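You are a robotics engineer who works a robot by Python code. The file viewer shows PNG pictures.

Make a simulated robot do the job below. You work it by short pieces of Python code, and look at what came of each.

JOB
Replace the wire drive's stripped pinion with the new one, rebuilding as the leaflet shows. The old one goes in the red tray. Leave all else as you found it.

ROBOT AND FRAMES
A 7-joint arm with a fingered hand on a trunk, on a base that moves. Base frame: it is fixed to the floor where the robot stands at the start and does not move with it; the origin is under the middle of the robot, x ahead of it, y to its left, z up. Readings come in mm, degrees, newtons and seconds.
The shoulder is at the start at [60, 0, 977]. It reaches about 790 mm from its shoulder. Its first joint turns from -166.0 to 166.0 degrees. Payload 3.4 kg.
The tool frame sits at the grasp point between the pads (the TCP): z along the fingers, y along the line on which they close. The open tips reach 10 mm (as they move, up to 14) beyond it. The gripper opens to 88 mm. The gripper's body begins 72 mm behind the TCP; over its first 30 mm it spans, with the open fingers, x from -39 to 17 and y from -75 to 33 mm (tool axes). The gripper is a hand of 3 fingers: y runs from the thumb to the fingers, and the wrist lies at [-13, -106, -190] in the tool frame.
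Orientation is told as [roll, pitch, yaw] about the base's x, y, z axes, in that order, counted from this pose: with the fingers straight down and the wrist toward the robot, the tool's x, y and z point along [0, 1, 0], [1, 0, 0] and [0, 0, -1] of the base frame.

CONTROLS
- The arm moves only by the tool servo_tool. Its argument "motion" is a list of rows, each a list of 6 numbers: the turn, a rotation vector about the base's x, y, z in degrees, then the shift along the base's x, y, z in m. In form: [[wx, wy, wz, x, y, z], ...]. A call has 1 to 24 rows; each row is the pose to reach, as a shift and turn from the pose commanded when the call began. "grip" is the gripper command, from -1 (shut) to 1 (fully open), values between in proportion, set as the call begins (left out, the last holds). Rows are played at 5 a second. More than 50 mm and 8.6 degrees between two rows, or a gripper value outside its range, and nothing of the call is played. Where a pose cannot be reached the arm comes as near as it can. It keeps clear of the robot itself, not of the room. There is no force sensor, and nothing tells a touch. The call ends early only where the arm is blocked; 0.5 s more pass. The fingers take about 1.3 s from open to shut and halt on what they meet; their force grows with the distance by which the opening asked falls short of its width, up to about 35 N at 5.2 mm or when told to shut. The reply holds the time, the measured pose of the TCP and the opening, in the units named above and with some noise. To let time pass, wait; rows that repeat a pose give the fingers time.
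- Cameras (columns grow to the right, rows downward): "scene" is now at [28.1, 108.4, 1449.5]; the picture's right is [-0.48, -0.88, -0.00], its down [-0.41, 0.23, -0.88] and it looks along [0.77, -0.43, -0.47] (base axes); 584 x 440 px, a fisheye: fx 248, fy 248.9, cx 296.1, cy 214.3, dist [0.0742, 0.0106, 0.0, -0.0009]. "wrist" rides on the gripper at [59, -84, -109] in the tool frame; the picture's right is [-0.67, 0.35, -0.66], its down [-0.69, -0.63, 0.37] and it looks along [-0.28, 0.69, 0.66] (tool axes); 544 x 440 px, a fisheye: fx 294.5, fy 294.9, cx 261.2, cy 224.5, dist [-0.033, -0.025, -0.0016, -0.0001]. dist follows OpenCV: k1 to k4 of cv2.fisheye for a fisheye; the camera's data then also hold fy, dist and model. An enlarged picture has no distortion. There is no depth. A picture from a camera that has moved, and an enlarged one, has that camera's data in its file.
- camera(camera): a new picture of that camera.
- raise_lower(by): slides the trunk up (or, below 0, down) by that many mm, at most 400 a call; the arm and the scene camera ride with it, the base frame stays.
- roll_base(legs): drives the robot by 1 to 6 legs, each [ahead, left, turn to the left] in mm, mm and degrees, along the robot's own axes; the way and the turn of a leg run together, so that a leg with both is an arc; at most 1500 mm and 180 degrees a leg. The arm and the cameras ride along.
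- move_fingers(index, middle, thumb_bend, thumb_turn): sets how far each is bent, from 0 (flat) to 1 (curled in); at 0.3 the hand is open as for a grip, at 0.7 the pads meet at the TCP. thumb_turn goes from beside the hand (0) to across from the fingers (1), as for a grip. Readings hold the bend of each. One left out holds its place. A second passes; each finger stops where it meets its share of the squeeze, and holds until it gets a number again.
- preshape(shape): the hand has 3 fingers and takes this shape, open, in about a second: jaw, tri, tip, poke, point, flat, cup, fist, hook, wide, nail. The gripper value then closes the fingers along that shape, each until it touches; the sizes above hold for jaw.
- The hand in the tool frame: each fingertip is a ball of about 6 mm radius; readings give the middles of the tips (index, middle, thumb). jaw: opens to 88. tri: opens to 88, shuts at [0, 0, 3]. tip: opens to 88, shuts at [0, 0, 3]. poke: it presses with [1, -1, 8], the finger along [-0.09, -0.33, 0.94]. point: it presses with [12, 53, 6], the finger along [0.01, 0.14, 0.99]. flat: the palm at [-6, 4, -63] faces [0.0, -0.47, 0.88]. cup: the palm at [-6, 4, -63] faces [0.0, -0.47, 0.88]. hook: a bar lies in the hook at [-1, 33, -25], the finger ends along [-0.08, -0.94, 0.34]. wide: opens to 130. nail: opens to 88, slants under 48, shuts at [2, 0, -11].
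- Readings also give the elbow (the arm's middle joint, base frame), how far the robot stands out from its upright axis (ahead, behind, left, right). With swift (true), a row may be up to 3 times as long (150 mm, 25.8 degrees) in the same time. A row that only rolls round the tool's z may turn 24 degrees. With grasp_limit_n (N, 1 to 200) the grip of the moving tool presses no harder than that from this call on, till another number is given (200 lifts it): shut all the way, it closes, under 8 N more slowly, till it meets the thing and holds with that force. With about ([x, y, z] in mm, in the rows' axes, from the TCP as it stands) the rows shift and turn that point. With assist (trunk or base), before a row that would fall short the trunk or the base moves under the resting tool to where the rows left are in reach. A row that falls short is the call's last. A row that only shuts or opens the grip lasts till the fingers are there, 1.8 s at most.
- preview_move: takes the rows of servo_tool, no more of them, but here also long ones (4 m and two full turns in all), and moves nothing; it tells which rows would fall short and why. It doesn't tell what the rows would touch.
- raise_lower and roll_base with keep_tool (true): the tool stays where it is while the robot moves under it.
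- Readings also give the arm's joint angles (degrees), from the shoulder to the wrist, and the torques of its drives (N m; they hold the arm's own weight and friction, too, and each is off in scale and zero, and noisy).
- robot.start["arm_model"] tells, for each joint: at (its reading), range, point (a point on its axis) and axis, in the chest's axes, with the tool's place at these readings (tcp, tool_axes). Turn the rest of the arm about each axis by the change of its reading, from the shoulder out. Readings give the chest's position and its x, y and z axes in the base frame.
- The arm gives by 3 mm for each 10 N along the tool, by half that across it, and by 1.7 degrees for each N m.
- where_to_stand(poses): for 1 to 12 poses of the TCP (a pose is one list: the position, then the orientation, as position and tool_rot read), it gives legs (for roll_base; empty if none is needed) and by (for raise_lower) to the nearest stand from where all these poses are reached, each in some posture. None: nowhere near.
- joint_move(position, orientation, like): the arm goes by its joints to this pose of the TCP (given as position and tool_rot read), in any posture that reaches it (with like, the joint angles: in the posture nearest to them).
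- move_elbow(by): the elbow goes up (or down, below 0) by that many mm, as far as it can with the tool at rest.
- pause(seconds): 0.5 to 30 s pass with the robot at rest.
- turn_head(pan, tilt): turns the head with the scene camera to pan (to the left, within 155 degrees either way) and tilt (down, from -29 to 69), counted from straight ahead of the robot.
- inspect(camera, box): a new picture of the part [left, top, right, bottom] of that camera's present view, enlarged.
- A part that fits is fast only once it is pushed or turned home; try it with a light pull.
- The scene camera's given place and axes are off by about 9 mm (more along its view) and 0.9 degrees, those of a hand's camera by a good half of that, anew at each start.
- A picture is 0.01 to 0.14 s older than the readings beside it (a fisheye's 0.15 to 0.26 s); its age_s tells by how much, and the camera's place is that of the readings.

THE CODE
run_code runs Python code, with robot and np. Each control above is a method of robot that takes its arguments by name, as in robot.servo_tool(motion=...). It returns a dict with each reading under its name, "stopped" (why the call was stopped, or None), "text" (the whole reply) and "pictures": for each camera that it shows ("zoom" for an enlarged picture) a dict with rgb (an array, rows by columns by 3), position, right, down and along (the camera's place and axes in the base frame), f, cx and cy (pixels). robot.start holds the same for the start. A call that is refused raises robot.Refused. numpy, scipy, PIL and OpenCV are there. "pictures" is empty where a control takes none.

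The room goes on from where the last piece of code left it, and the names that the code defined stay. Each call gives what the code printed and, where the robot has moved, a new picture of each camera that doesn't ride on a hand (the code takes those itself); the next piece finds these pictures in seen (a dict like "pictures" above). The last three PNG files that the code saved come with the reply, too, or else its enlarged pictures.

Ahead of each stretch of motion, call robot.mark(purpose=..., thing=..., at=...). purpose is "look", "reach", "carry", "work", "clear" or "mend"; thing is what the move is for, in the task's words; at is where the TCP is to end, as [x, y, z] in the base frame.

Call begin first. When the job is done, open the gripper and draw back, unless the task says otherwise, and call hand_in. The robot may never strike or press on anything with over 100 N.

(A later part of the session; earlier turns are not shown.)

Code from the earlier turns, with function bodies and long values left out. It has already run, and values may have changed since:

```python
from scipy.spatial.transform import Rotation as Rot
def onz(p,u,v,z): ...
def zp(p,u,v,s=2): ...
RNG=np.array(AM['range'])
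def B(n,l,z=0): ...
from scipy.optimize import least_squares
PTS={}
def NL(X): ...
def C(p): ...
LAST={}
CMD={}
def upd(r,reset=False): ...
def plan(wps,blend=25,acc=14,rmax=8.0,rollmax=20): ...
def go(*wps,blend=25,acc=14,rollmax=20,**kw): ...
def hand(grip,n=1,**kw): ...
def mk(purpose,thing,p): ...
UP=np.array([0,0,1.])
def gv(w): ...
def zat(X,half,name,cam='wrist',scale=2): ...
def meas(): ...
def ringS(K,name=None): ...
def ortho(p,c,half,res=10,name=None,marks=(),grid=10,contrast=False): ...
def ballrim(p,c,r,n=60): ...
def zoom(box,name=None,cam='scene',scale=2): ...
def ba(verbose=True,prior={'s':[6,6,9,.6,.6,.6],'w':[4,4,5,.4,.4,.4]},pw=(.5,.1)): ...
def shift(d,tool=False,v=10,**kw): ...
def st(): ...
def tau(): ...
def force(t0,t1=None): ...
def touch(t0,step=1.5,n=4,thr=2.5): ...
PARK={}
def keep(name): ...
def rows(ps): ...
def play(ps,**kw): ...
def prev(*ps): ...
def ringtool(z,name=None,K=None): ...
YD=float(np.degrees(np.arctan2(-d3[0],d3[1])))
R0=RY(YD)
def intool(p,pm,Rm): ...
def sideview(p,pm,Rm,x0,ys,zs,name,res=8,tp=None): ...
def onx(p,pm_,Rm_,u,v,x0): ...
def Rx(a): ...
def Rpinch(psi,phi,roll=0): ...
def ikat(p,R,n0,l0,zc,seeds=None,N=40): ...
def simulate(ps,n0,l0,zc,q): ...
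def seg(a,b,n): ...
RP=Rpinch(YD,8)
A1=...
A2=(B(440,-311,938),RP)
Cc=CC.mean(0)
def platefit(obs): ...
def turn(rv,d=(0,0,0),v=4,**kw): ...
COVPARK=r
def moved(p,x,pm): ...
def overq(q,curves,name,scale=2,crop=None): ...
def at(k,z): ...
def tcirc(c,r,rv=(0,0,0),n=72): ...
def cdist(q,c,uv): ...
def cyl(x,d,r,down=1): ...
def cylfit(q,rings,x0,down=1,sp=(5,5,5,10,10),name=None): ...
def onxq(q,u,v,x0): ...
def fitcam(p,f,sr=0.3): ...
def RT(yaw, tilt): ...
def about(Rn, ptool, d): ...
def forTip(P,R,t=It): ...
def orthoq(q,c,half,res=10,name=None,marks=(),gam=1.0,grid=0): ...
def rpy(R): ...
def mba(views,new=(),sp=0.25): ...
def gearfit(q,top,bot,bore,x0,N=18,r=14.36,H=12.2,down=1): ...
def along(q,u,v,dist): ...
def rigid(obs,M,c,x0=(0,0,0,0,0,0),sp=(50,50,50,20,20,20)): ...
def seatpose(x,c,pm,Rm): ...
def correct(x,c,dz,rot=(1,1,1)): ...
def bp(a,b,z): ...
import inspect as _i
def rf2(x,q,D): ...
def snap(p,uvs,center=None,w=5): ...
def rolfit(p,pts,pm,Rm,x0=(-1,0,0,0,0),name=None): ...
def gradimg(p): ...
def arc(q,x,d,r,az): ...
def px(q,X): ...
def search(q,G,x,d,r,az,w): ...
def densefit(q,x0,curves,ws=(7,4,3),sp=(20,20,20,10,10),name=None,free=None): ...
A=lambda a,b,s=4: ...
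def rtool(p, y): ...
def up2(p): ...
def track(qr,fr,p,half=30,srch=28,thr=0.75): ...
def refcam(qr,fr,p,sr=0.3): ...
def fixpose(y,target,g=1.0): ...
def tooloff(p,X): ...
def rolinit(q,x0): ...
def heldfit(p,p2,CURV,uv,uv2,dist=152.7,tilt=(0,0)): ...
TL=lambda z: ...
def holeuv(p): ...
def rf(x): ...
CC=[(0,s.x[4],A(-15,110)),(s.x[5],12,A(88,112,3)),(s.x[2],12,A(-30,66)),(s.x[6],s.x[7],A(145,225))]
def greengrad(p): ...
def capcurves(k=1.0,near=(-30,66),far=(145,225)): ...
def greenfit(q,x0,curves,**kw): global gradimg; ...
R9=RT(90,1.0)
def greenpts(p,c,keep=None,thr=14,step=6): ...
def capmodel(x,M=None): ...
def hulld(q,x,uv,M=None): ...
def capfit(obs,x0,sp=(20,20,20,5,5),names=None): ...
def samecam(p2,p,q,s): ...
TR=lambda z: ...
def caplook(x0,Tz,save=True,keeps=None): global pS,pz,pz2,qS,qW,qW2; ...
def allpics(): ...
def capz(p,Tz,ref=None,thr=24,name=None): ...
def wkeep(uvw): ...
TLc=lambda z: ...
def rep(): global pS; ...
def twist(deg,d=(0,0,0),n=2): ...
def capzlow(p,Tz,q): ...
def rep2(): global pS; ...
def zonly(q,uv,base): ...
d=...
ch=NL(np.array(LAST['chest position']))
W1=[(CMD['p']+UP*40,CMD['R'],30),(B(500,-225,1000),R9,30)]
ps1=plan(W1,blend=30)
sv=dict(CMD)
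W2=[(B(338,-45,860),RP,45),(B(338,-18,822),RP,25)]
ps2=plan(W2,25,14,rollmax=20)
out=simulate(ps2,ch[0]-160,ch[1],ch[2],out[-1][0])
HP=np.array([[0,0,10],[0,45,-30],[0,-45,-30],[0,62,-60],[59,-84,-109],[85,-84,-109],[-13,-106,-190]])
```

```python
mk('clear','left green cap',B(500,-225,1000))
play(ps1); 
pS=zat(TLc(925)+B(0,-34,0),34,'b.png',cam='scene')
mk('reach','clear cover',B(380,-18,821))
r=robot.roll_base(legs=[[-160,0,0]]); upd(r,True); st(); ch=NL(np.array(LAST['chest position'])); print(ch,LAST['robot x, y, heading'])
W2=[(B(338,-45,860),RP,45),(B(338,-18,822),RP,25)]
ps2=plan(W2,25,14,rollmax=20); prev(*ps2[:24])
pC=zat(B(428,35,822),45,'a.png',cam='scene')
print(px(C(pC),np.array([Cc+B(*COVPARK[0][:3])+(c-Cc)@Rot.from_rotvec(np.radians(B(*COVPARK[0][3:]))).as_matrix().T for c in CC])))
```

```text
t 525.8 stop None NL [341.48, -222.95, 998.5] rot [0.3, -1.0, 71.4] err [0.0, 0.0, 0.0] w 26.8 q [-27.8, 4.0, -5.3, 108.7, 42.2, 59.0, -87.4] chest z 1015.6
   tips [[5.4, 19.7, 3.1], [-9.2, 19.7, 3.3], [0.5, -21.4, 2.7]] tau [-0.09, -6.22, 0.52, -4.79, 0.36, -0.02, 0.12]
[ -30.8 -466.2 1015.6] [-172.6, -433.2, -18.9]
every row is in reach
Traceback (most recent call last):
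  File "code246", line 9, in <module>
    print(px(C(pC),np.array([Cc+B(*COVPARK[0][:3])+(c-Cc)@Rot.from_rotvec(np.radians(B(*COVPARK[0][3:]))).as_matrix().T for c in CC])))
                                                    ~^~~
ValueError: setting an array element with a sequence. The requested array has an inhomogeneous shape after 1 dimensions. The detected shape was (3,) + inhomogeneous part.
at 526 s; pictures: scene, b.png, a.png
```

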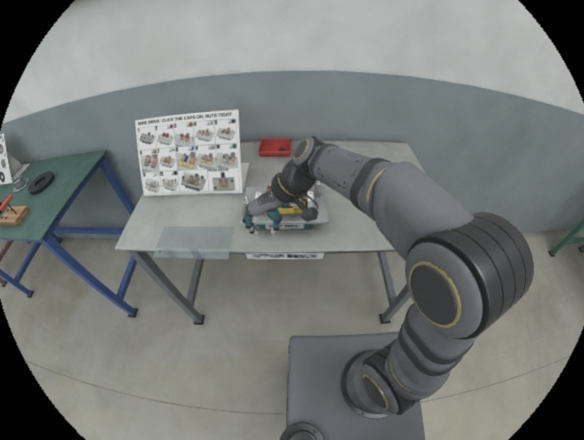

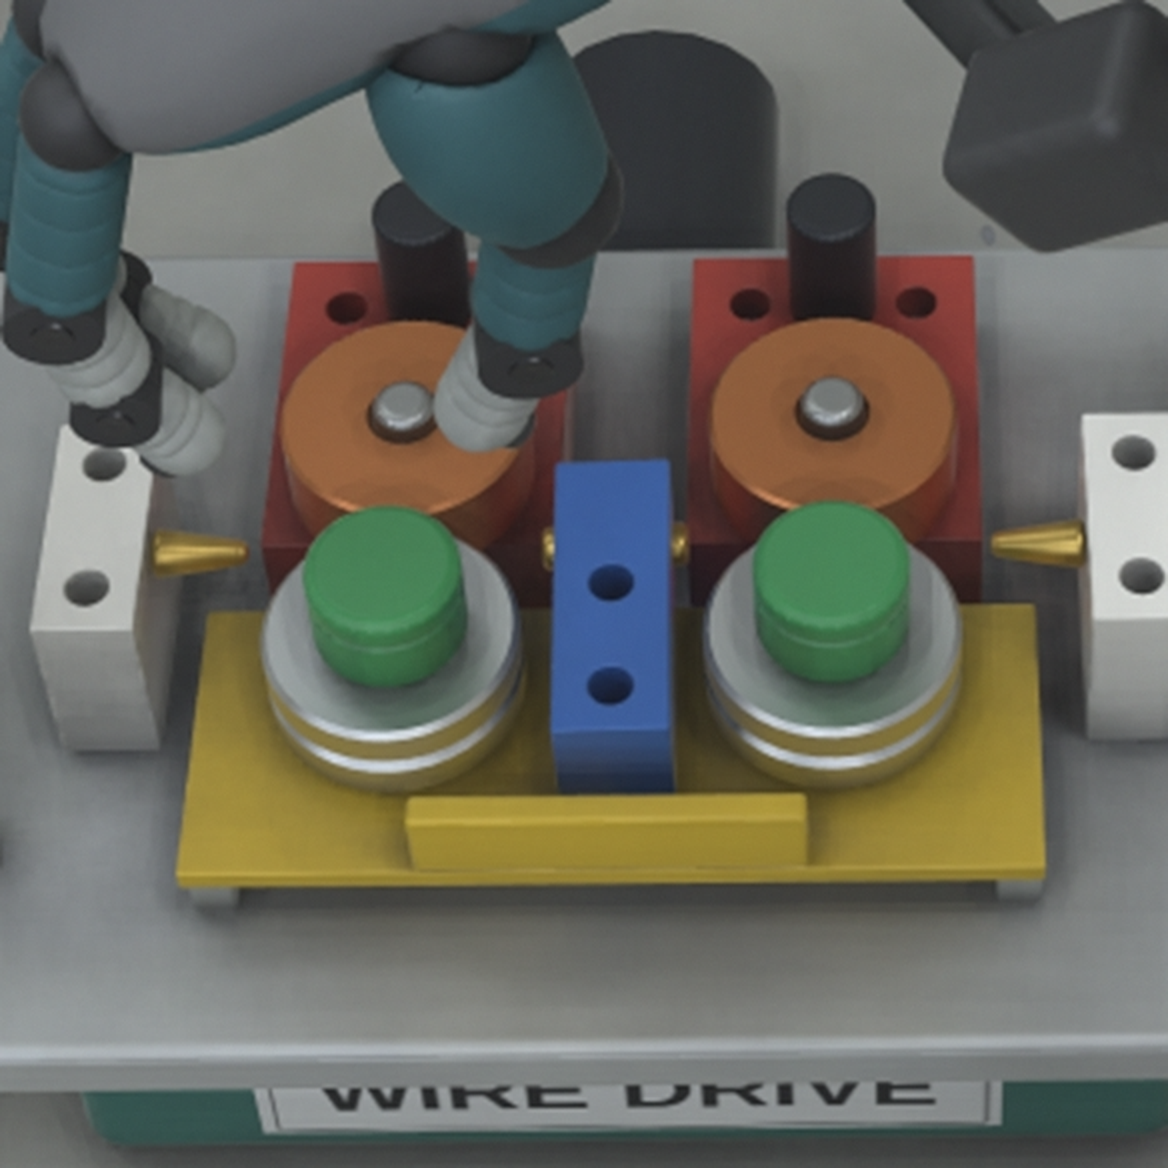

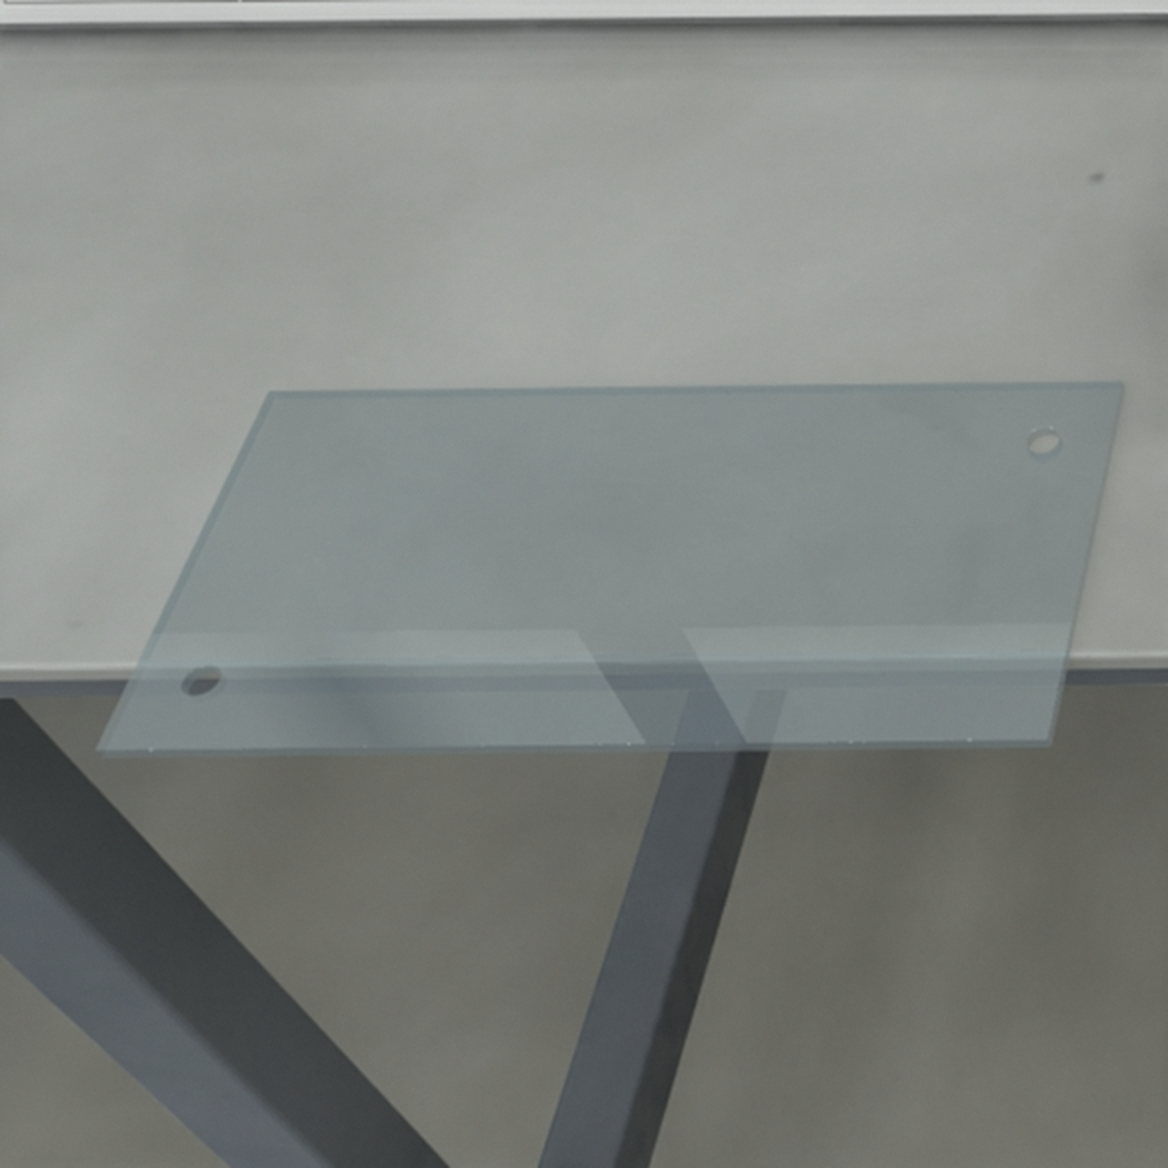

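```python
CC=np.array([PTS[k] for k in ('cFL','cFR','cBL')]); CC=np.vstack([CC,CC[1]+CC[2]-CC[0]]); print(NL(CC.mean(0)-Cc))
qC=C(pC)
cs=np.array([onz(*zp(qC,*uv),822.3) for uv in [(96,749),(1051,742),(269,392),(1124,382)]])
hs=np.array([onz(*zp(qC,*uv),820.3) for uv in [(201,681.5),(1044,442)]])
print([NL(c).round(1).tolist() for c in cs],[NL(c).round(1).tolist() for c in hs])
print('sides',[round(np.linalg.norm(cs[a]-cs[b]),1) for a,b in [(0,1),(2,3),(0,2),(1,3)]],'holes',np.linalg.norm(hs[0]-hs[1]),'studs',np.linalg.norm(PTS['s1']-PTS['s2']))
r=platefit([(pC,{0:(96,749),1:(1051,742),2:(269,392),3:(1124,382)})])
play(ps2,grip=gv(22)); st()
pw=zat(B(385,-18,821),95,'b.png'); pC2=zat(B(428,35,822),45,'a.png',cam='scene')
```

```text
[0. 0. 0.]
[[369.1, 164.6, 822.3], [371.0, -92.3, 822.3], [491.7, 165.5, 822.3], [494.8, -90.4, 822.3]] [[391.6, 146.3, 820.3], [473.8, -70.0, 820.3]]
sides [np.float64(257.0), np.float64(256.0), np.float64(122.6), np.float64(123.8)] holes 231.42304602429186 studs 230.87873756832855
shift [-108.2  293.7 -115.3] rot(n,l,z) [0.11, 0.38, -0.03] res [0.1, 1.0, -0.5, -0.9, -0.1, -1.0, 0.5, 0.9]
holes (underside) off stud [[-108.2, 293.8, -114.8], [-108.3, 293.7, -115.7]]
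t 530.3 stop None NL [337.37, -20.72, 821.4] rot [179.3, 82.1, -18.5] err [-0.63, -2.72, -0.6] w 20.9 q [-83.4, 60.6, -8.5, 79.8, -72.9, 55.3, -47.6] chest z 1016.3
   tips [[5.0, 16.9, 3.7], [-8.6, 16.0, 3.0], [0.3, -18.5, 2.1]] tau [0.62, -10.96, -1.27, -3.96, -0.49, 0.37, 0.03]
at 530 s; pictures: scene, b.png, a.png
```

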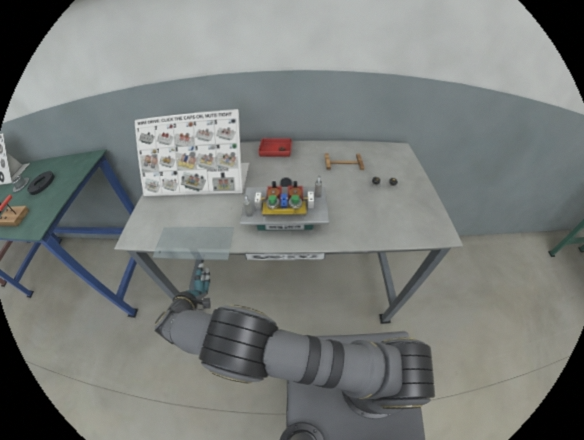

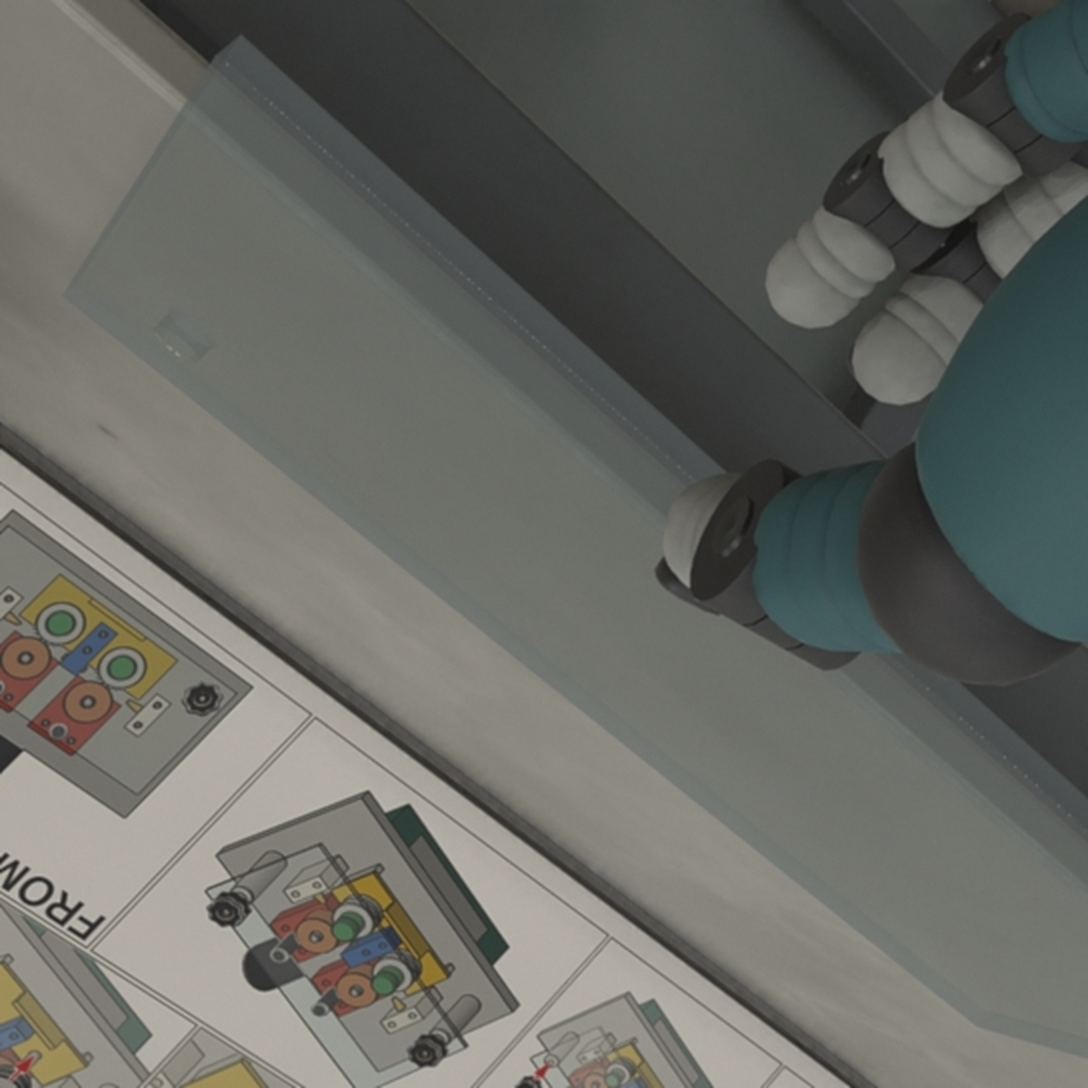

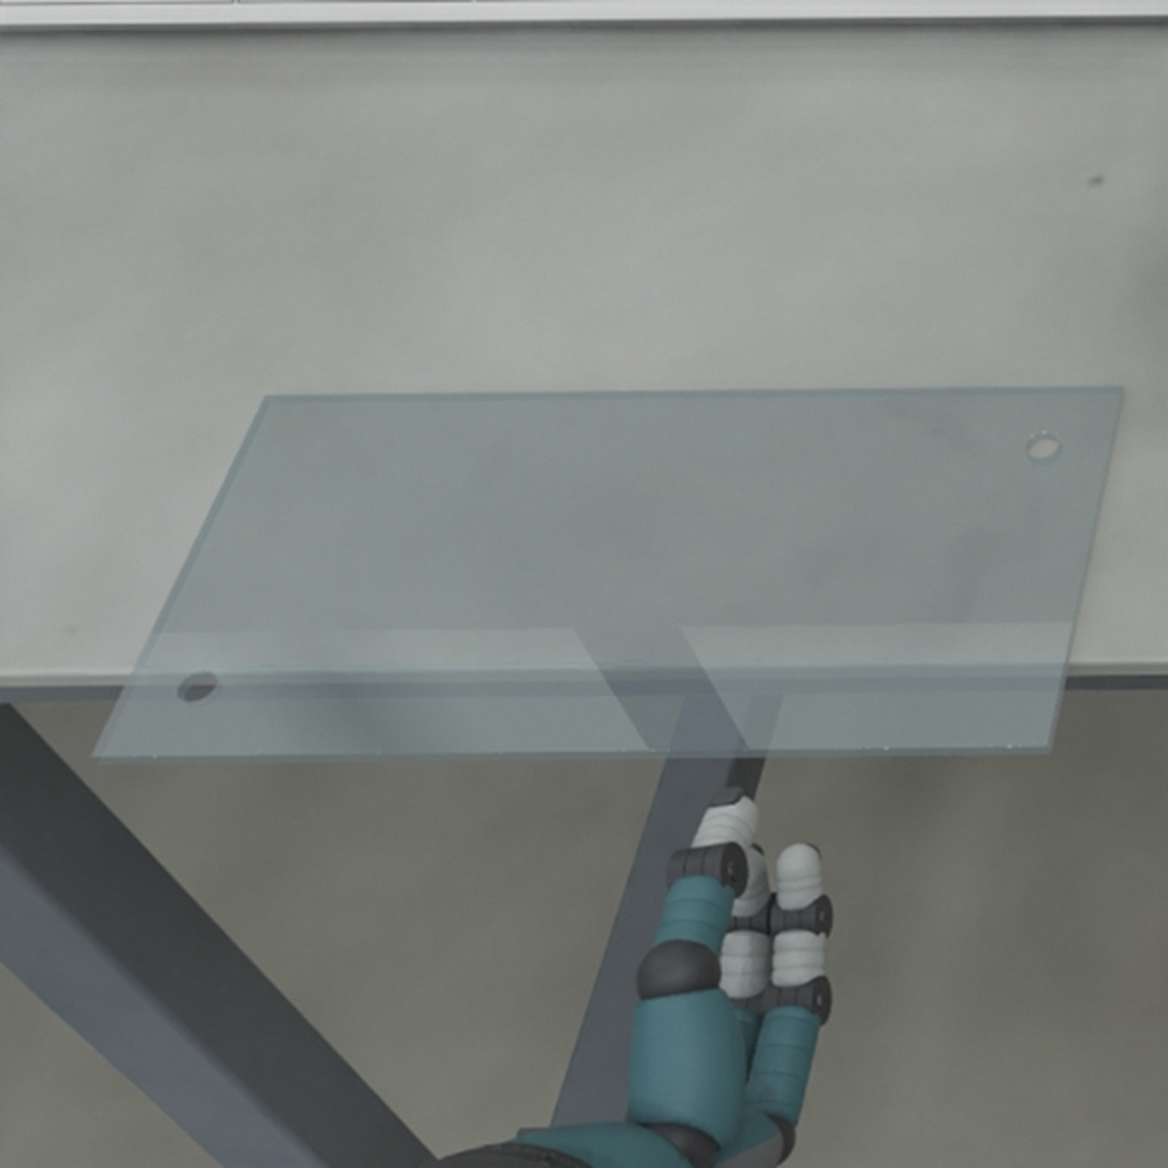

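```python
pm,Rm=meas()
r=platefit([(pC2,{0:(92,756),1:(1051,749),2:(266,396),3:(1124,387)}),(pw,{1:(216,55),3:(64,295)})])
qw=C(pw); tcp_=np.array(pw['position'])-Rm@np.array([59,-84,-109.]); print('tcp by picture',NL(tcp_))
# wrist only: front-right corner, with the plate flat and square to the bench
def resw(x):
    P=CC+B(*x); 
    e=cdist(qw,np.linspace(P[1],P[0],50),[(328,153),(470,281),(680,463),(965,718),(1070,817)])
    return np.r_[(px(qw,P[[1,3]])-np.array([(216,55),(64,295)])).ravel(),e]
s=least_squares(resw,np.array([-108,293,-116.])); print(s.x,s.fun.round(1))
xw=s.x; Tp=B(489.5,-311,936.3)+B(*xw); print('pinch point',NL(Tp),'from tcp',NL(Tp-tcp_))
pD=zat(B(535,-258,925),46,'a.png',cam='scene')
```

```text
shift [-110.4  295.  -115.5] rot(n,l,z) [-0.01, 0.1, -0.06] res [0.9, 0.2, -3.6, -2.1, -0.4, -0.6, -2.4, -0.1, -0.5, -1.6, -0.2, -1.2]
holes (underside) off stud [[-110.3, 295.0, -115.4], [-110.5, 294.9, -115.5]]
tcp by picture [336.9 -20.2 820.2]
[-111.2  295.2 -115.3] [ 1.5 -2.1  0.4  0.3  0.9  1.5 -3.  -3.2  0.5]
pinch point [378.3 -15.8 821. ] from tcp [41.4  4.4  0.8]
at 530 s; pictures: a.png
```

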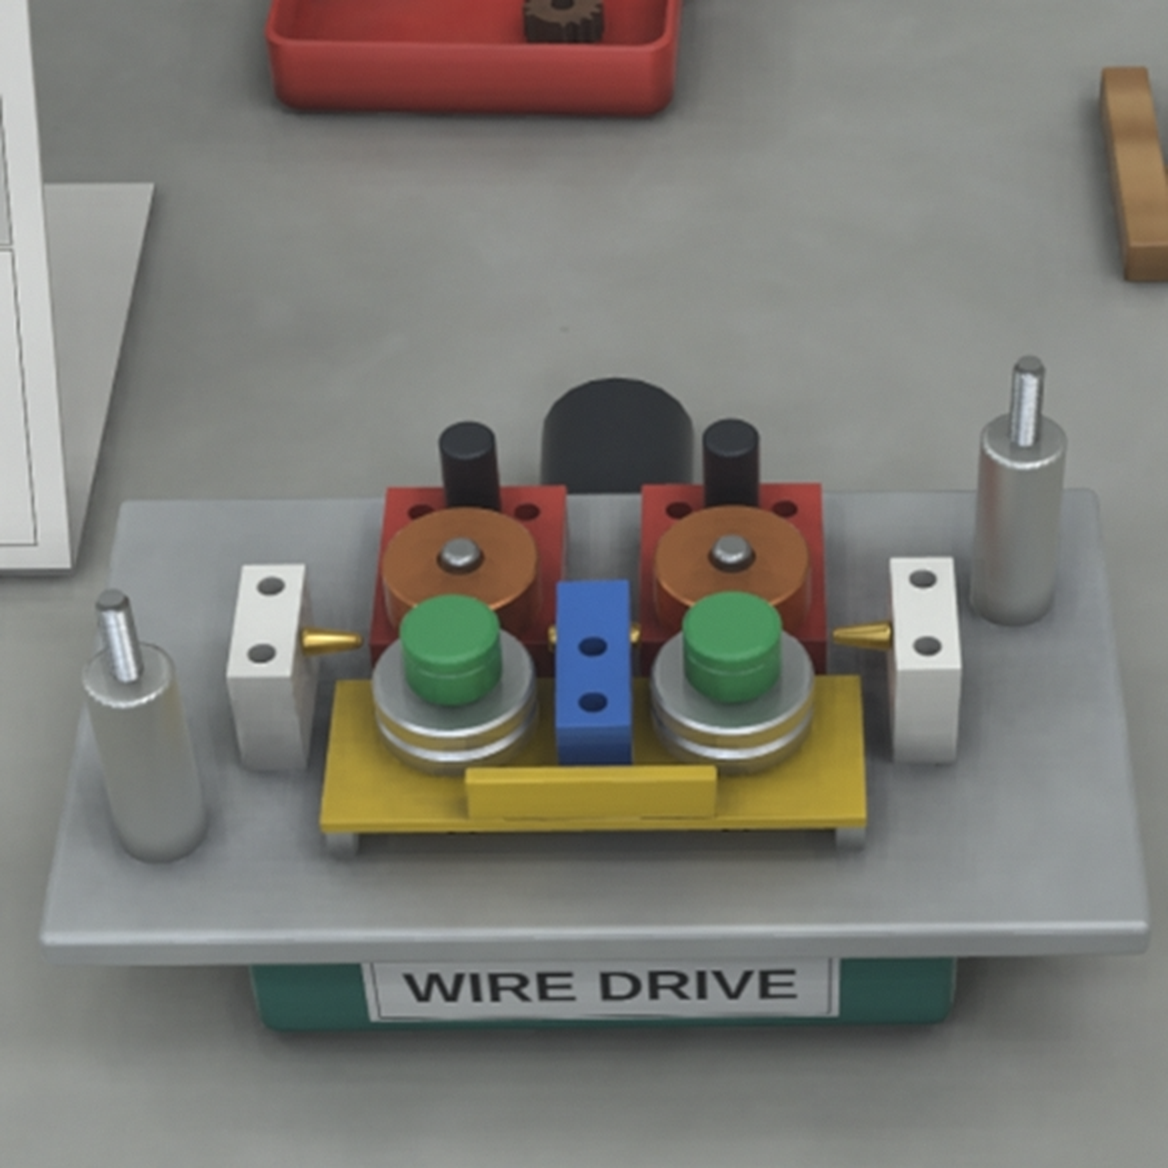

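```python
RP5=Rpinch(YD,5)
mk('reach','clear cover',Tp)
go((CMD['p']+B(42,4.2,0.5),RP5,14)); st()
t0=tau(); hand(-1,grasp_limit_n=200); st(); print(force(t0))
mk('carry','clear cover',B(489.5,-311,936.3))
shift((0,0,14),v=4); st(); print(force(t0))
pC2=zat(B(428,35,830),45,'a.png',cam='scene'); pw=zat(CMD['p']+B(30,-20,0),110,'b.png')
```

```text
t 531.5 stop None NL [377.23, -12.59, 822.8] rot [177.3, 84.9, -20.4] err [-2.77, 1.21, 0.3] w 20.9 q [-77.5, 62.0, -7.6, 73.9, -71.1, 51.9, -55.0] chest z 1016.3
   tips [[5.0, 16.9, 3.7], [-8.6, 16.0, 3.0], [0.3, -18.5, 2.1]] tau [0.76, -11.33, -1.33, -4.22, -0.5, 0.31, -0.01]
t 533.0 stop None NL [377.48, -12.72, 822.5] rot [177.8, 84.9, -20.0] err [-2.52, 1.08, 0.0] w 0.0 q [-77.4, 62.0, -7.6, 74.0, -71.1, 51.8, -55.0] chest z 1016.3
   tips [[5.0, 4.5, 4.0], [-8.3, 4.6, 3.0], [0.0, -6.6, 2.5]] tau [0.52, -12.55, -1.31, -4.26, -0.55, 0.52, -0.03]
[ 1.2  0.5 -1.7]
t 534.5 stop None NL [380.55, -13.7, 836.2] rot [176.6, 85.0, -21.1] err [0.55, 0.1, -0.3] w 0.0 q [-77.1, 60.0, -7.5, 74.9, -70.7, 52.0, -56.4] chest z 1016.3
   tips [[5.9, 2.4, 3.9], [-8.3, 4.6, 3.0], [0.0, -6.6, 2.5]] tau [0.71, -12.73, -1.53, -4.51, -0.61, 0.52, -0.02]
[ 0.7  0.4 -1.9]
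at 534 s; pictures: scene, a.png, b.png
```

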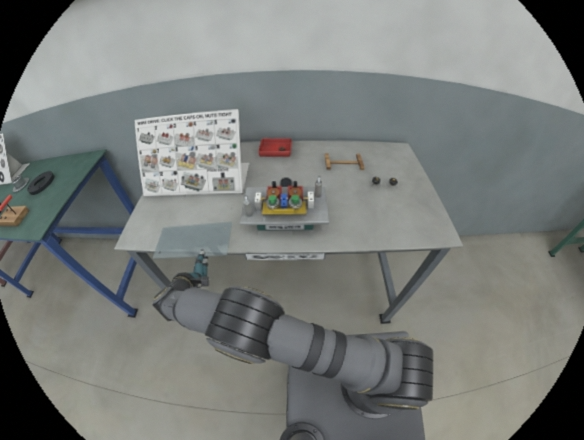

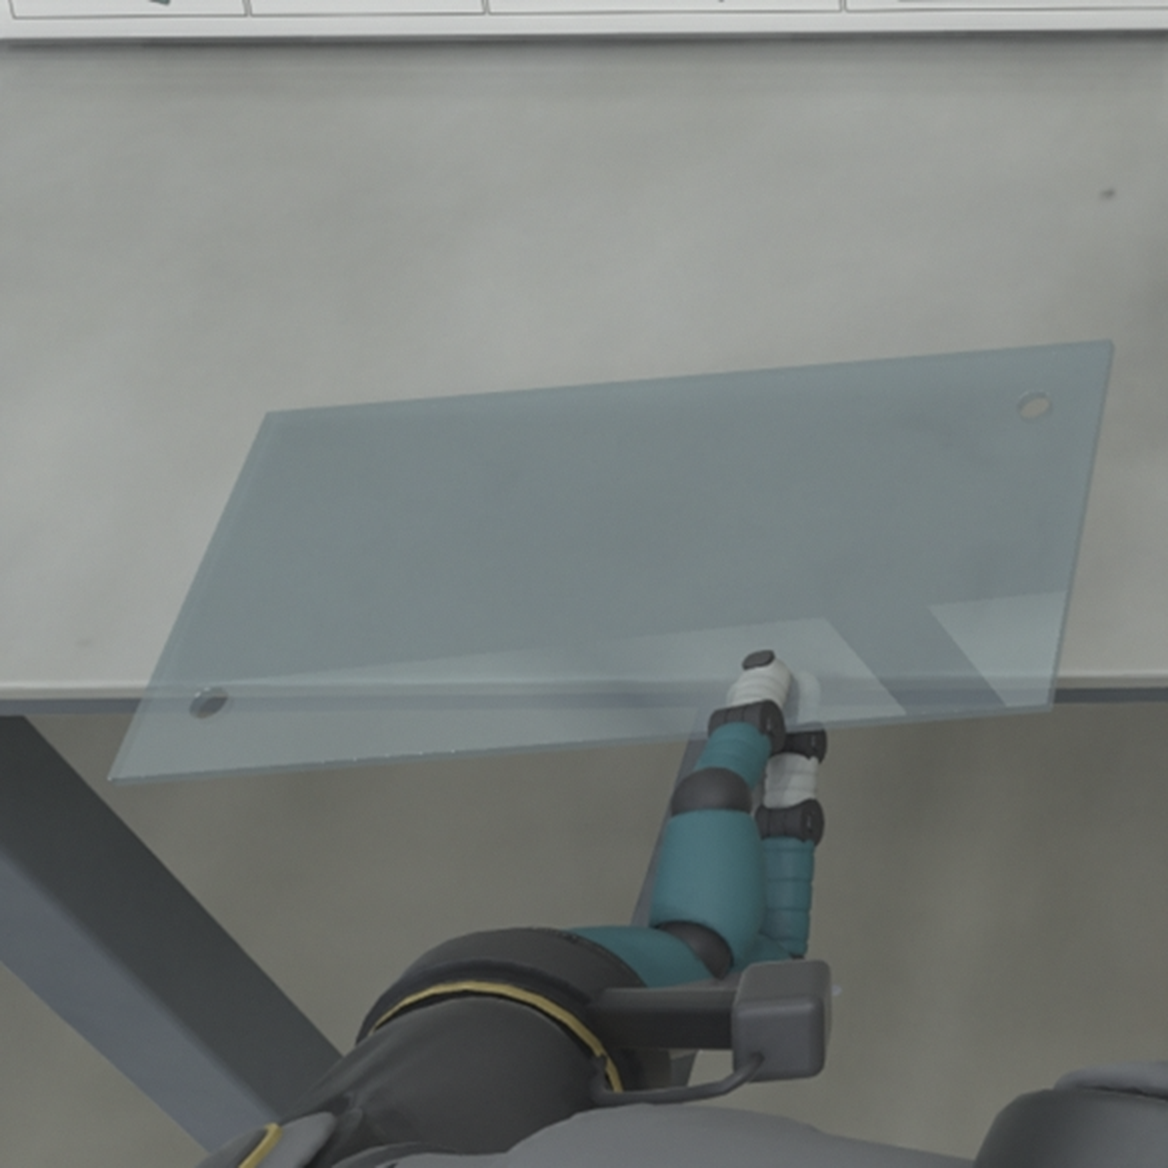

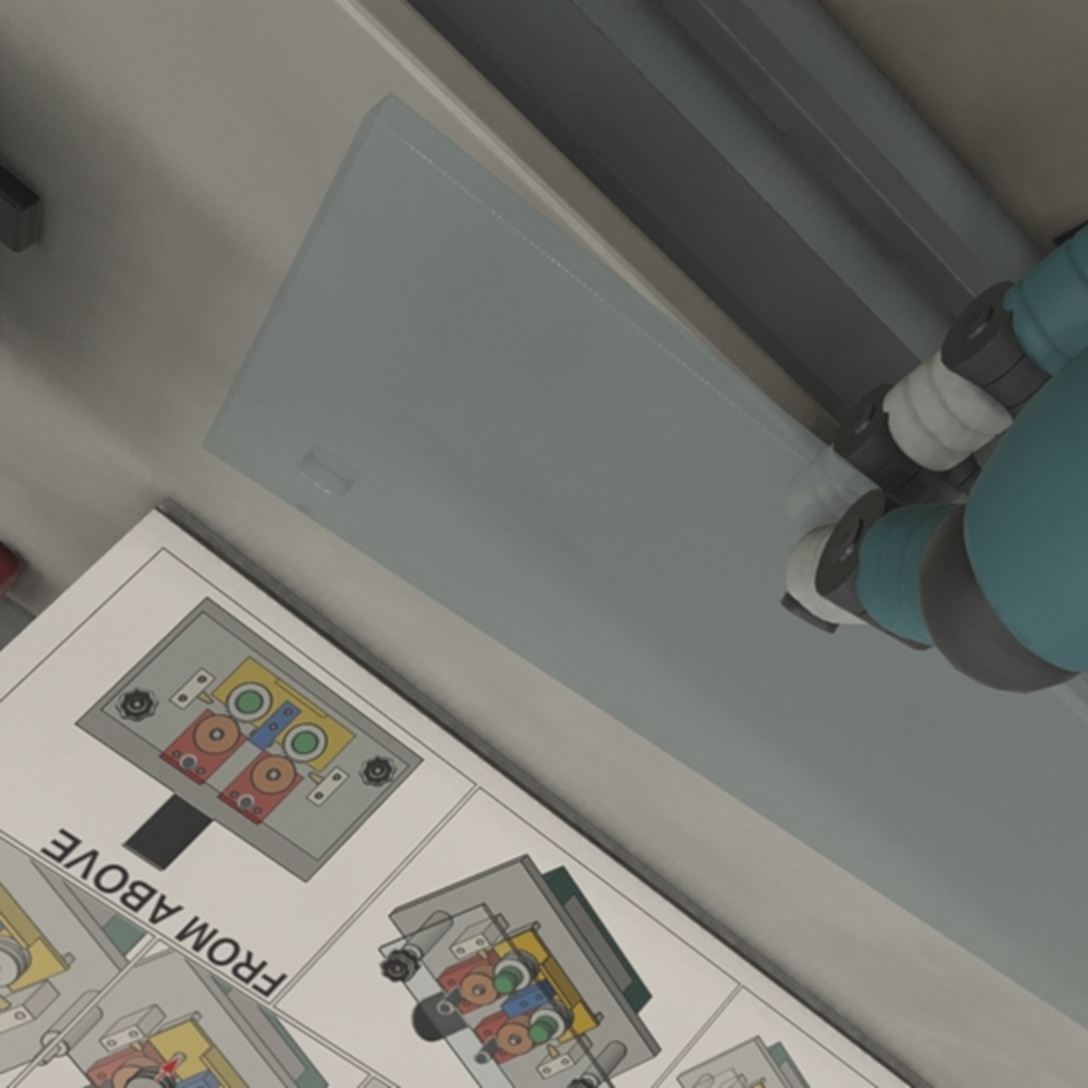

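```python
r=platefit([(pC2,{0:(107,778),1:(1053,704),2:(267,412),3:(1114,341)}),(pw,{1:(371,113),3:(203,444)})])
turn((4,0,0),(0,0,45),v=8); st(); print(force(t0))
pC2=zat(B(428,35,870),48,'a.png',cam='scene'); pw=zat(CMD['p']+B(30,-20,0),110,'b.png')
```

```text
shift [-109.3  296.  -104.3] rot(n,l,z) [-4.9, -1.06, 1.47] res [2.3, -1.4, -7.4, -2.1, -0.1, -1.0, -4.8, -2.9, -1.7, -4.0, 2.0, -1.3]
holes (underside) off stud [[-111.9, 294.1, -114.2], [-106.6, 297.2, -94.3]]
t 536.2 stop None NL [381.24, -15.16, 880.2] rot [-144.5, 83.8, 17.6] err [1.24, -1.36, -1.3] w 0.0 q [-77.0, 52.2, -7.5, 79.3, -70.7, 51.0, -56.4] chest z 1016.3
   tips [[4.8, 0.9, 2.6], [-9.1, 6.7, 4.0], [-3.5, -6.0, 2.6]] tau [0.54, -12.31, -1.34, -5.04, -0.66, 0.57, 0.02]
[ 1.1  0.4 -2.2]
at 536 s; pictures: scene, a.png, b.png
```

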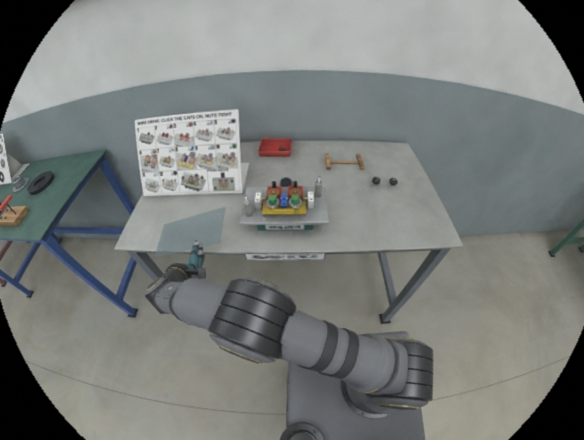

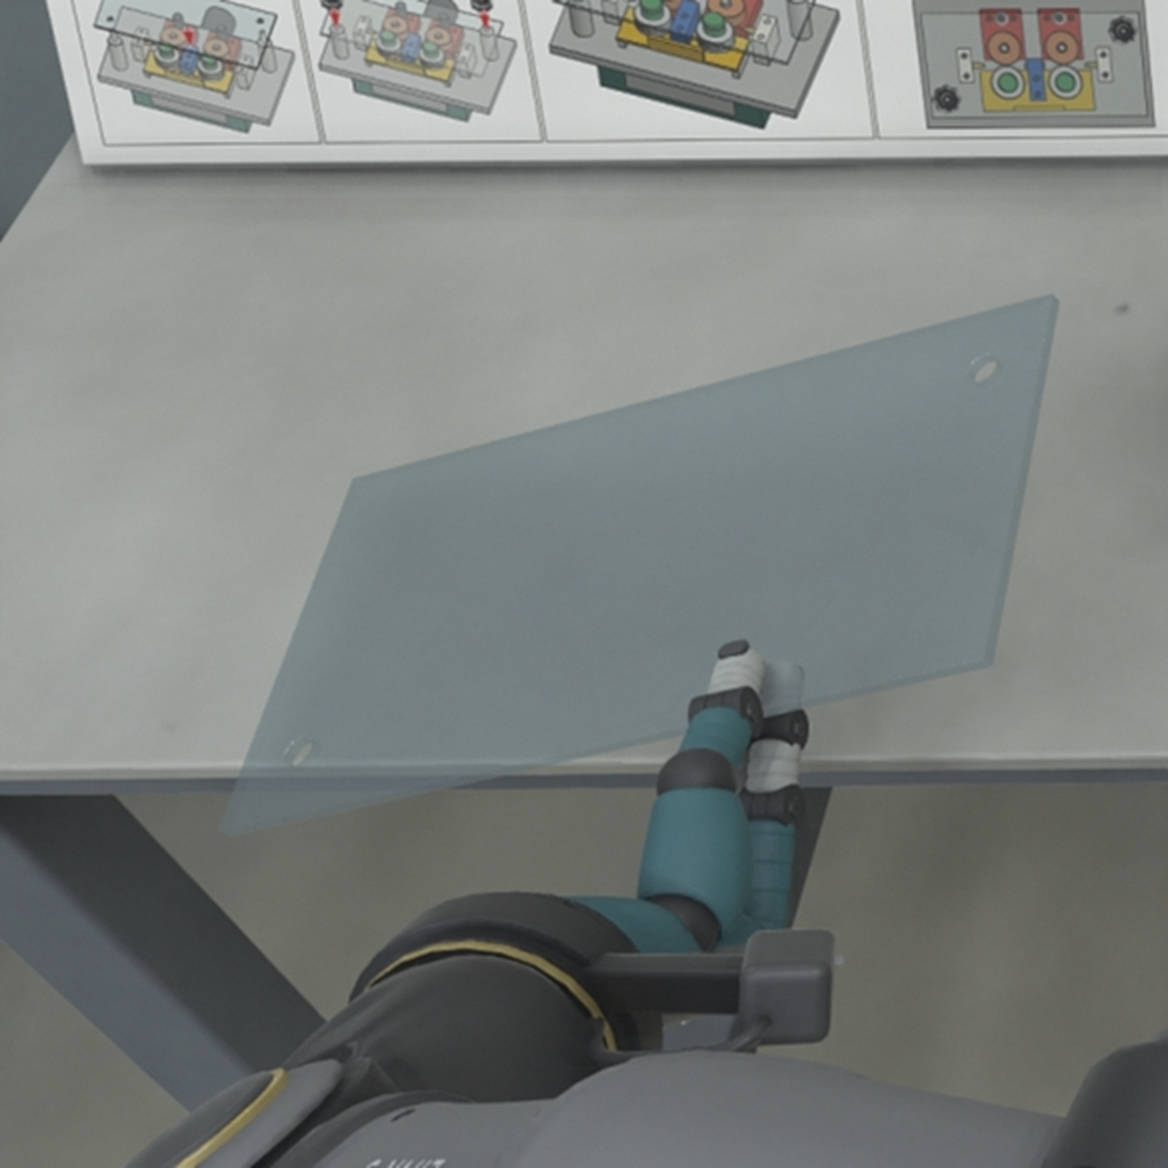

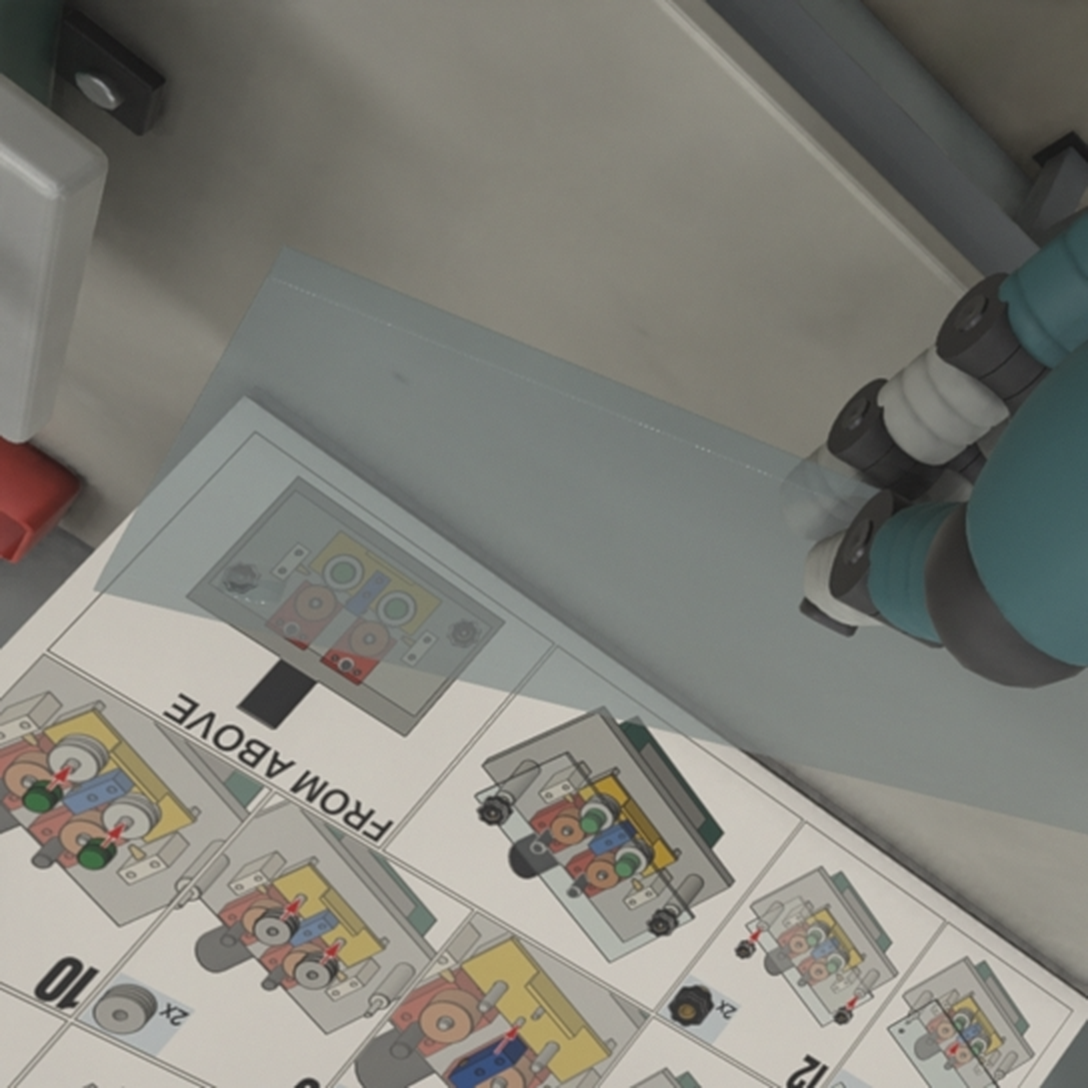

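```python
x,Hx=platefit([(pC2,{0:(219,828),1:(993,661),2:(353,478),3:(1054,295)}),(pw,{1:(271,279),3:(94,590)})])
Xc_=Cc+B(*x[:3])+(CC-Cc)@Rot.from_rotvec(np.radians(B(*x[3:]))).as_matrix().T; print([NL(c).round(1).tolist() for c in Xc_])
pm,Rm=meas(); Rx_=Rot.from_rotvec(np.radians(B(*x[3:]))).as_matrix(); print('tcp on plate',NL(Cc+Rx_.T@(pm-Cc-B(*x[:3]))))
```

```text
shift [-133.4  234.8   -6.3] rot(n,l,z) [60.9, -58.14, 26.68] res [88.6, 70.0, 92.2, -98.4, -84.5, -81.6, 45.6, -105.6, 266.6, -77.7, -79.4, 29.2]
holes (underside) off stud [[-190.5, 184.9, 15.3], [-72.6, 292.0, -20.4]]
[[280.5, 43.1, 941.0], [471.8, -72.2, 816.6], [339.7, 26.8, 1048.2], [531.0, -88.6, 923.9]]
tcp on plate [ 481.1 -261.9  937. ]
at 536 s; pictures: none, as the robot has not moved
```

```python
def PX(x,P=None): return Cc+B(*x[:3])+((CC if P is None else P)-Cc)@Rot.from_rotvec(np.radians(B(*x[3:]))).as_matrix().T
def platefit2(obs,x0):
    x0=np.array(x0,float)
    res=lambda z:np.concatenate([(px(q,PX(x0+z)[list(f)])-np.array(list(f.values()))).ravel() for q,f in obs]+[z/100])
    s=least_squares(res,np.zeros(6)); x=x0+s.x
    print('shift',x[:3].round(1),'rot(n,l,z)',x[3:].round(2).tolist(),'res',np.round(s.fun[:-6],1).tolist()); return x
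x=platefit2([(C(pC2),{0:(219,828),1:(993,661),2:(353,478),3:(1054,295)}),(C(pw),{1:(271,279),3:(94,590)})],(-110,295,-75,-18,0,0))
print([NL(c).round(1).tolist() for c in PX(x)])
Rx_=Rot.from_rotvec(np.radians(B(*x[3:]))).as_matrix(); print('tcp on plate',NL(Cc+Rx_.T@(pm-Cc-B(*x[:3]))))
```

```text
shift [-108.1  295.3  -66.5] rot(n,l,z) [-18.84, -5.12, 0.41] res [0.1, 0.9, -7.4, -2.4, 0.6, -1.8, -0.6, -2.2, -1.3, -2.8, 1.3, -0.6]
[[369.0, 156.5, 825.7], [370.0, -85.5, 908.4], [492.1, 161.0, 835.9], [493.1, -81.0, 918.6]]
tcp on plate [ 489.1 -310.6  933.6]
at 536 s; pictures: none, as the robot has not moved
```

```python
mk('mend','clear cover',B(380,-14,822))
go((CMD['p']-UP*50,RP5,10),(CMD['p']-UP*59.3,RP5,4),blend=8); st(); print(force(t0))
hand(gv(22)); st()
pC2=zat(B(428,35,822),45,'a.png',cam='scene'); pw=zat(CMD['p']+B(30,-20,0),110,'b.png')
```

```text
t 538.3 stop None NL [379.73, -14.4, 820.4] rot [179.1, 85.3, -18.5] err [-0.27, -0.6, -1.8] w 0.0 q [-77.1, 61.9, -7.6, 74.2, -71.3, 51.3, -54.9] chest z 1016.3
   tips [[5.1, 4.0, 4.3], [-8.8, 4.0, 3.5], [0.9, -6.4, 2.1]] tau [0.08, -11.95, -1.5, -4.24, -0.72, 0.45, 0.04]
[ 1.   0.1 -1.5]
t 539.7 stop None NL [379.6, -14.65, 820.3] rot [178.9, 85.2, -18.6] err [-0.4, -0.85, -1.9] w 22.0 q [-77.2, 61.9, -7.6, 74.3, -71.4, 51.3, -54.8] chest z 1016.3
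   tips [[4.9, 16.6, 3.1], [-8.7, 16.8, 2.6], [-0.2, -18.1, 3.4]] tau [0.46, -11.62, -1.21, -4.04, -0.41, 0.37, 0.01]
at 540 s; pictures: scene, a.png, b.png
```

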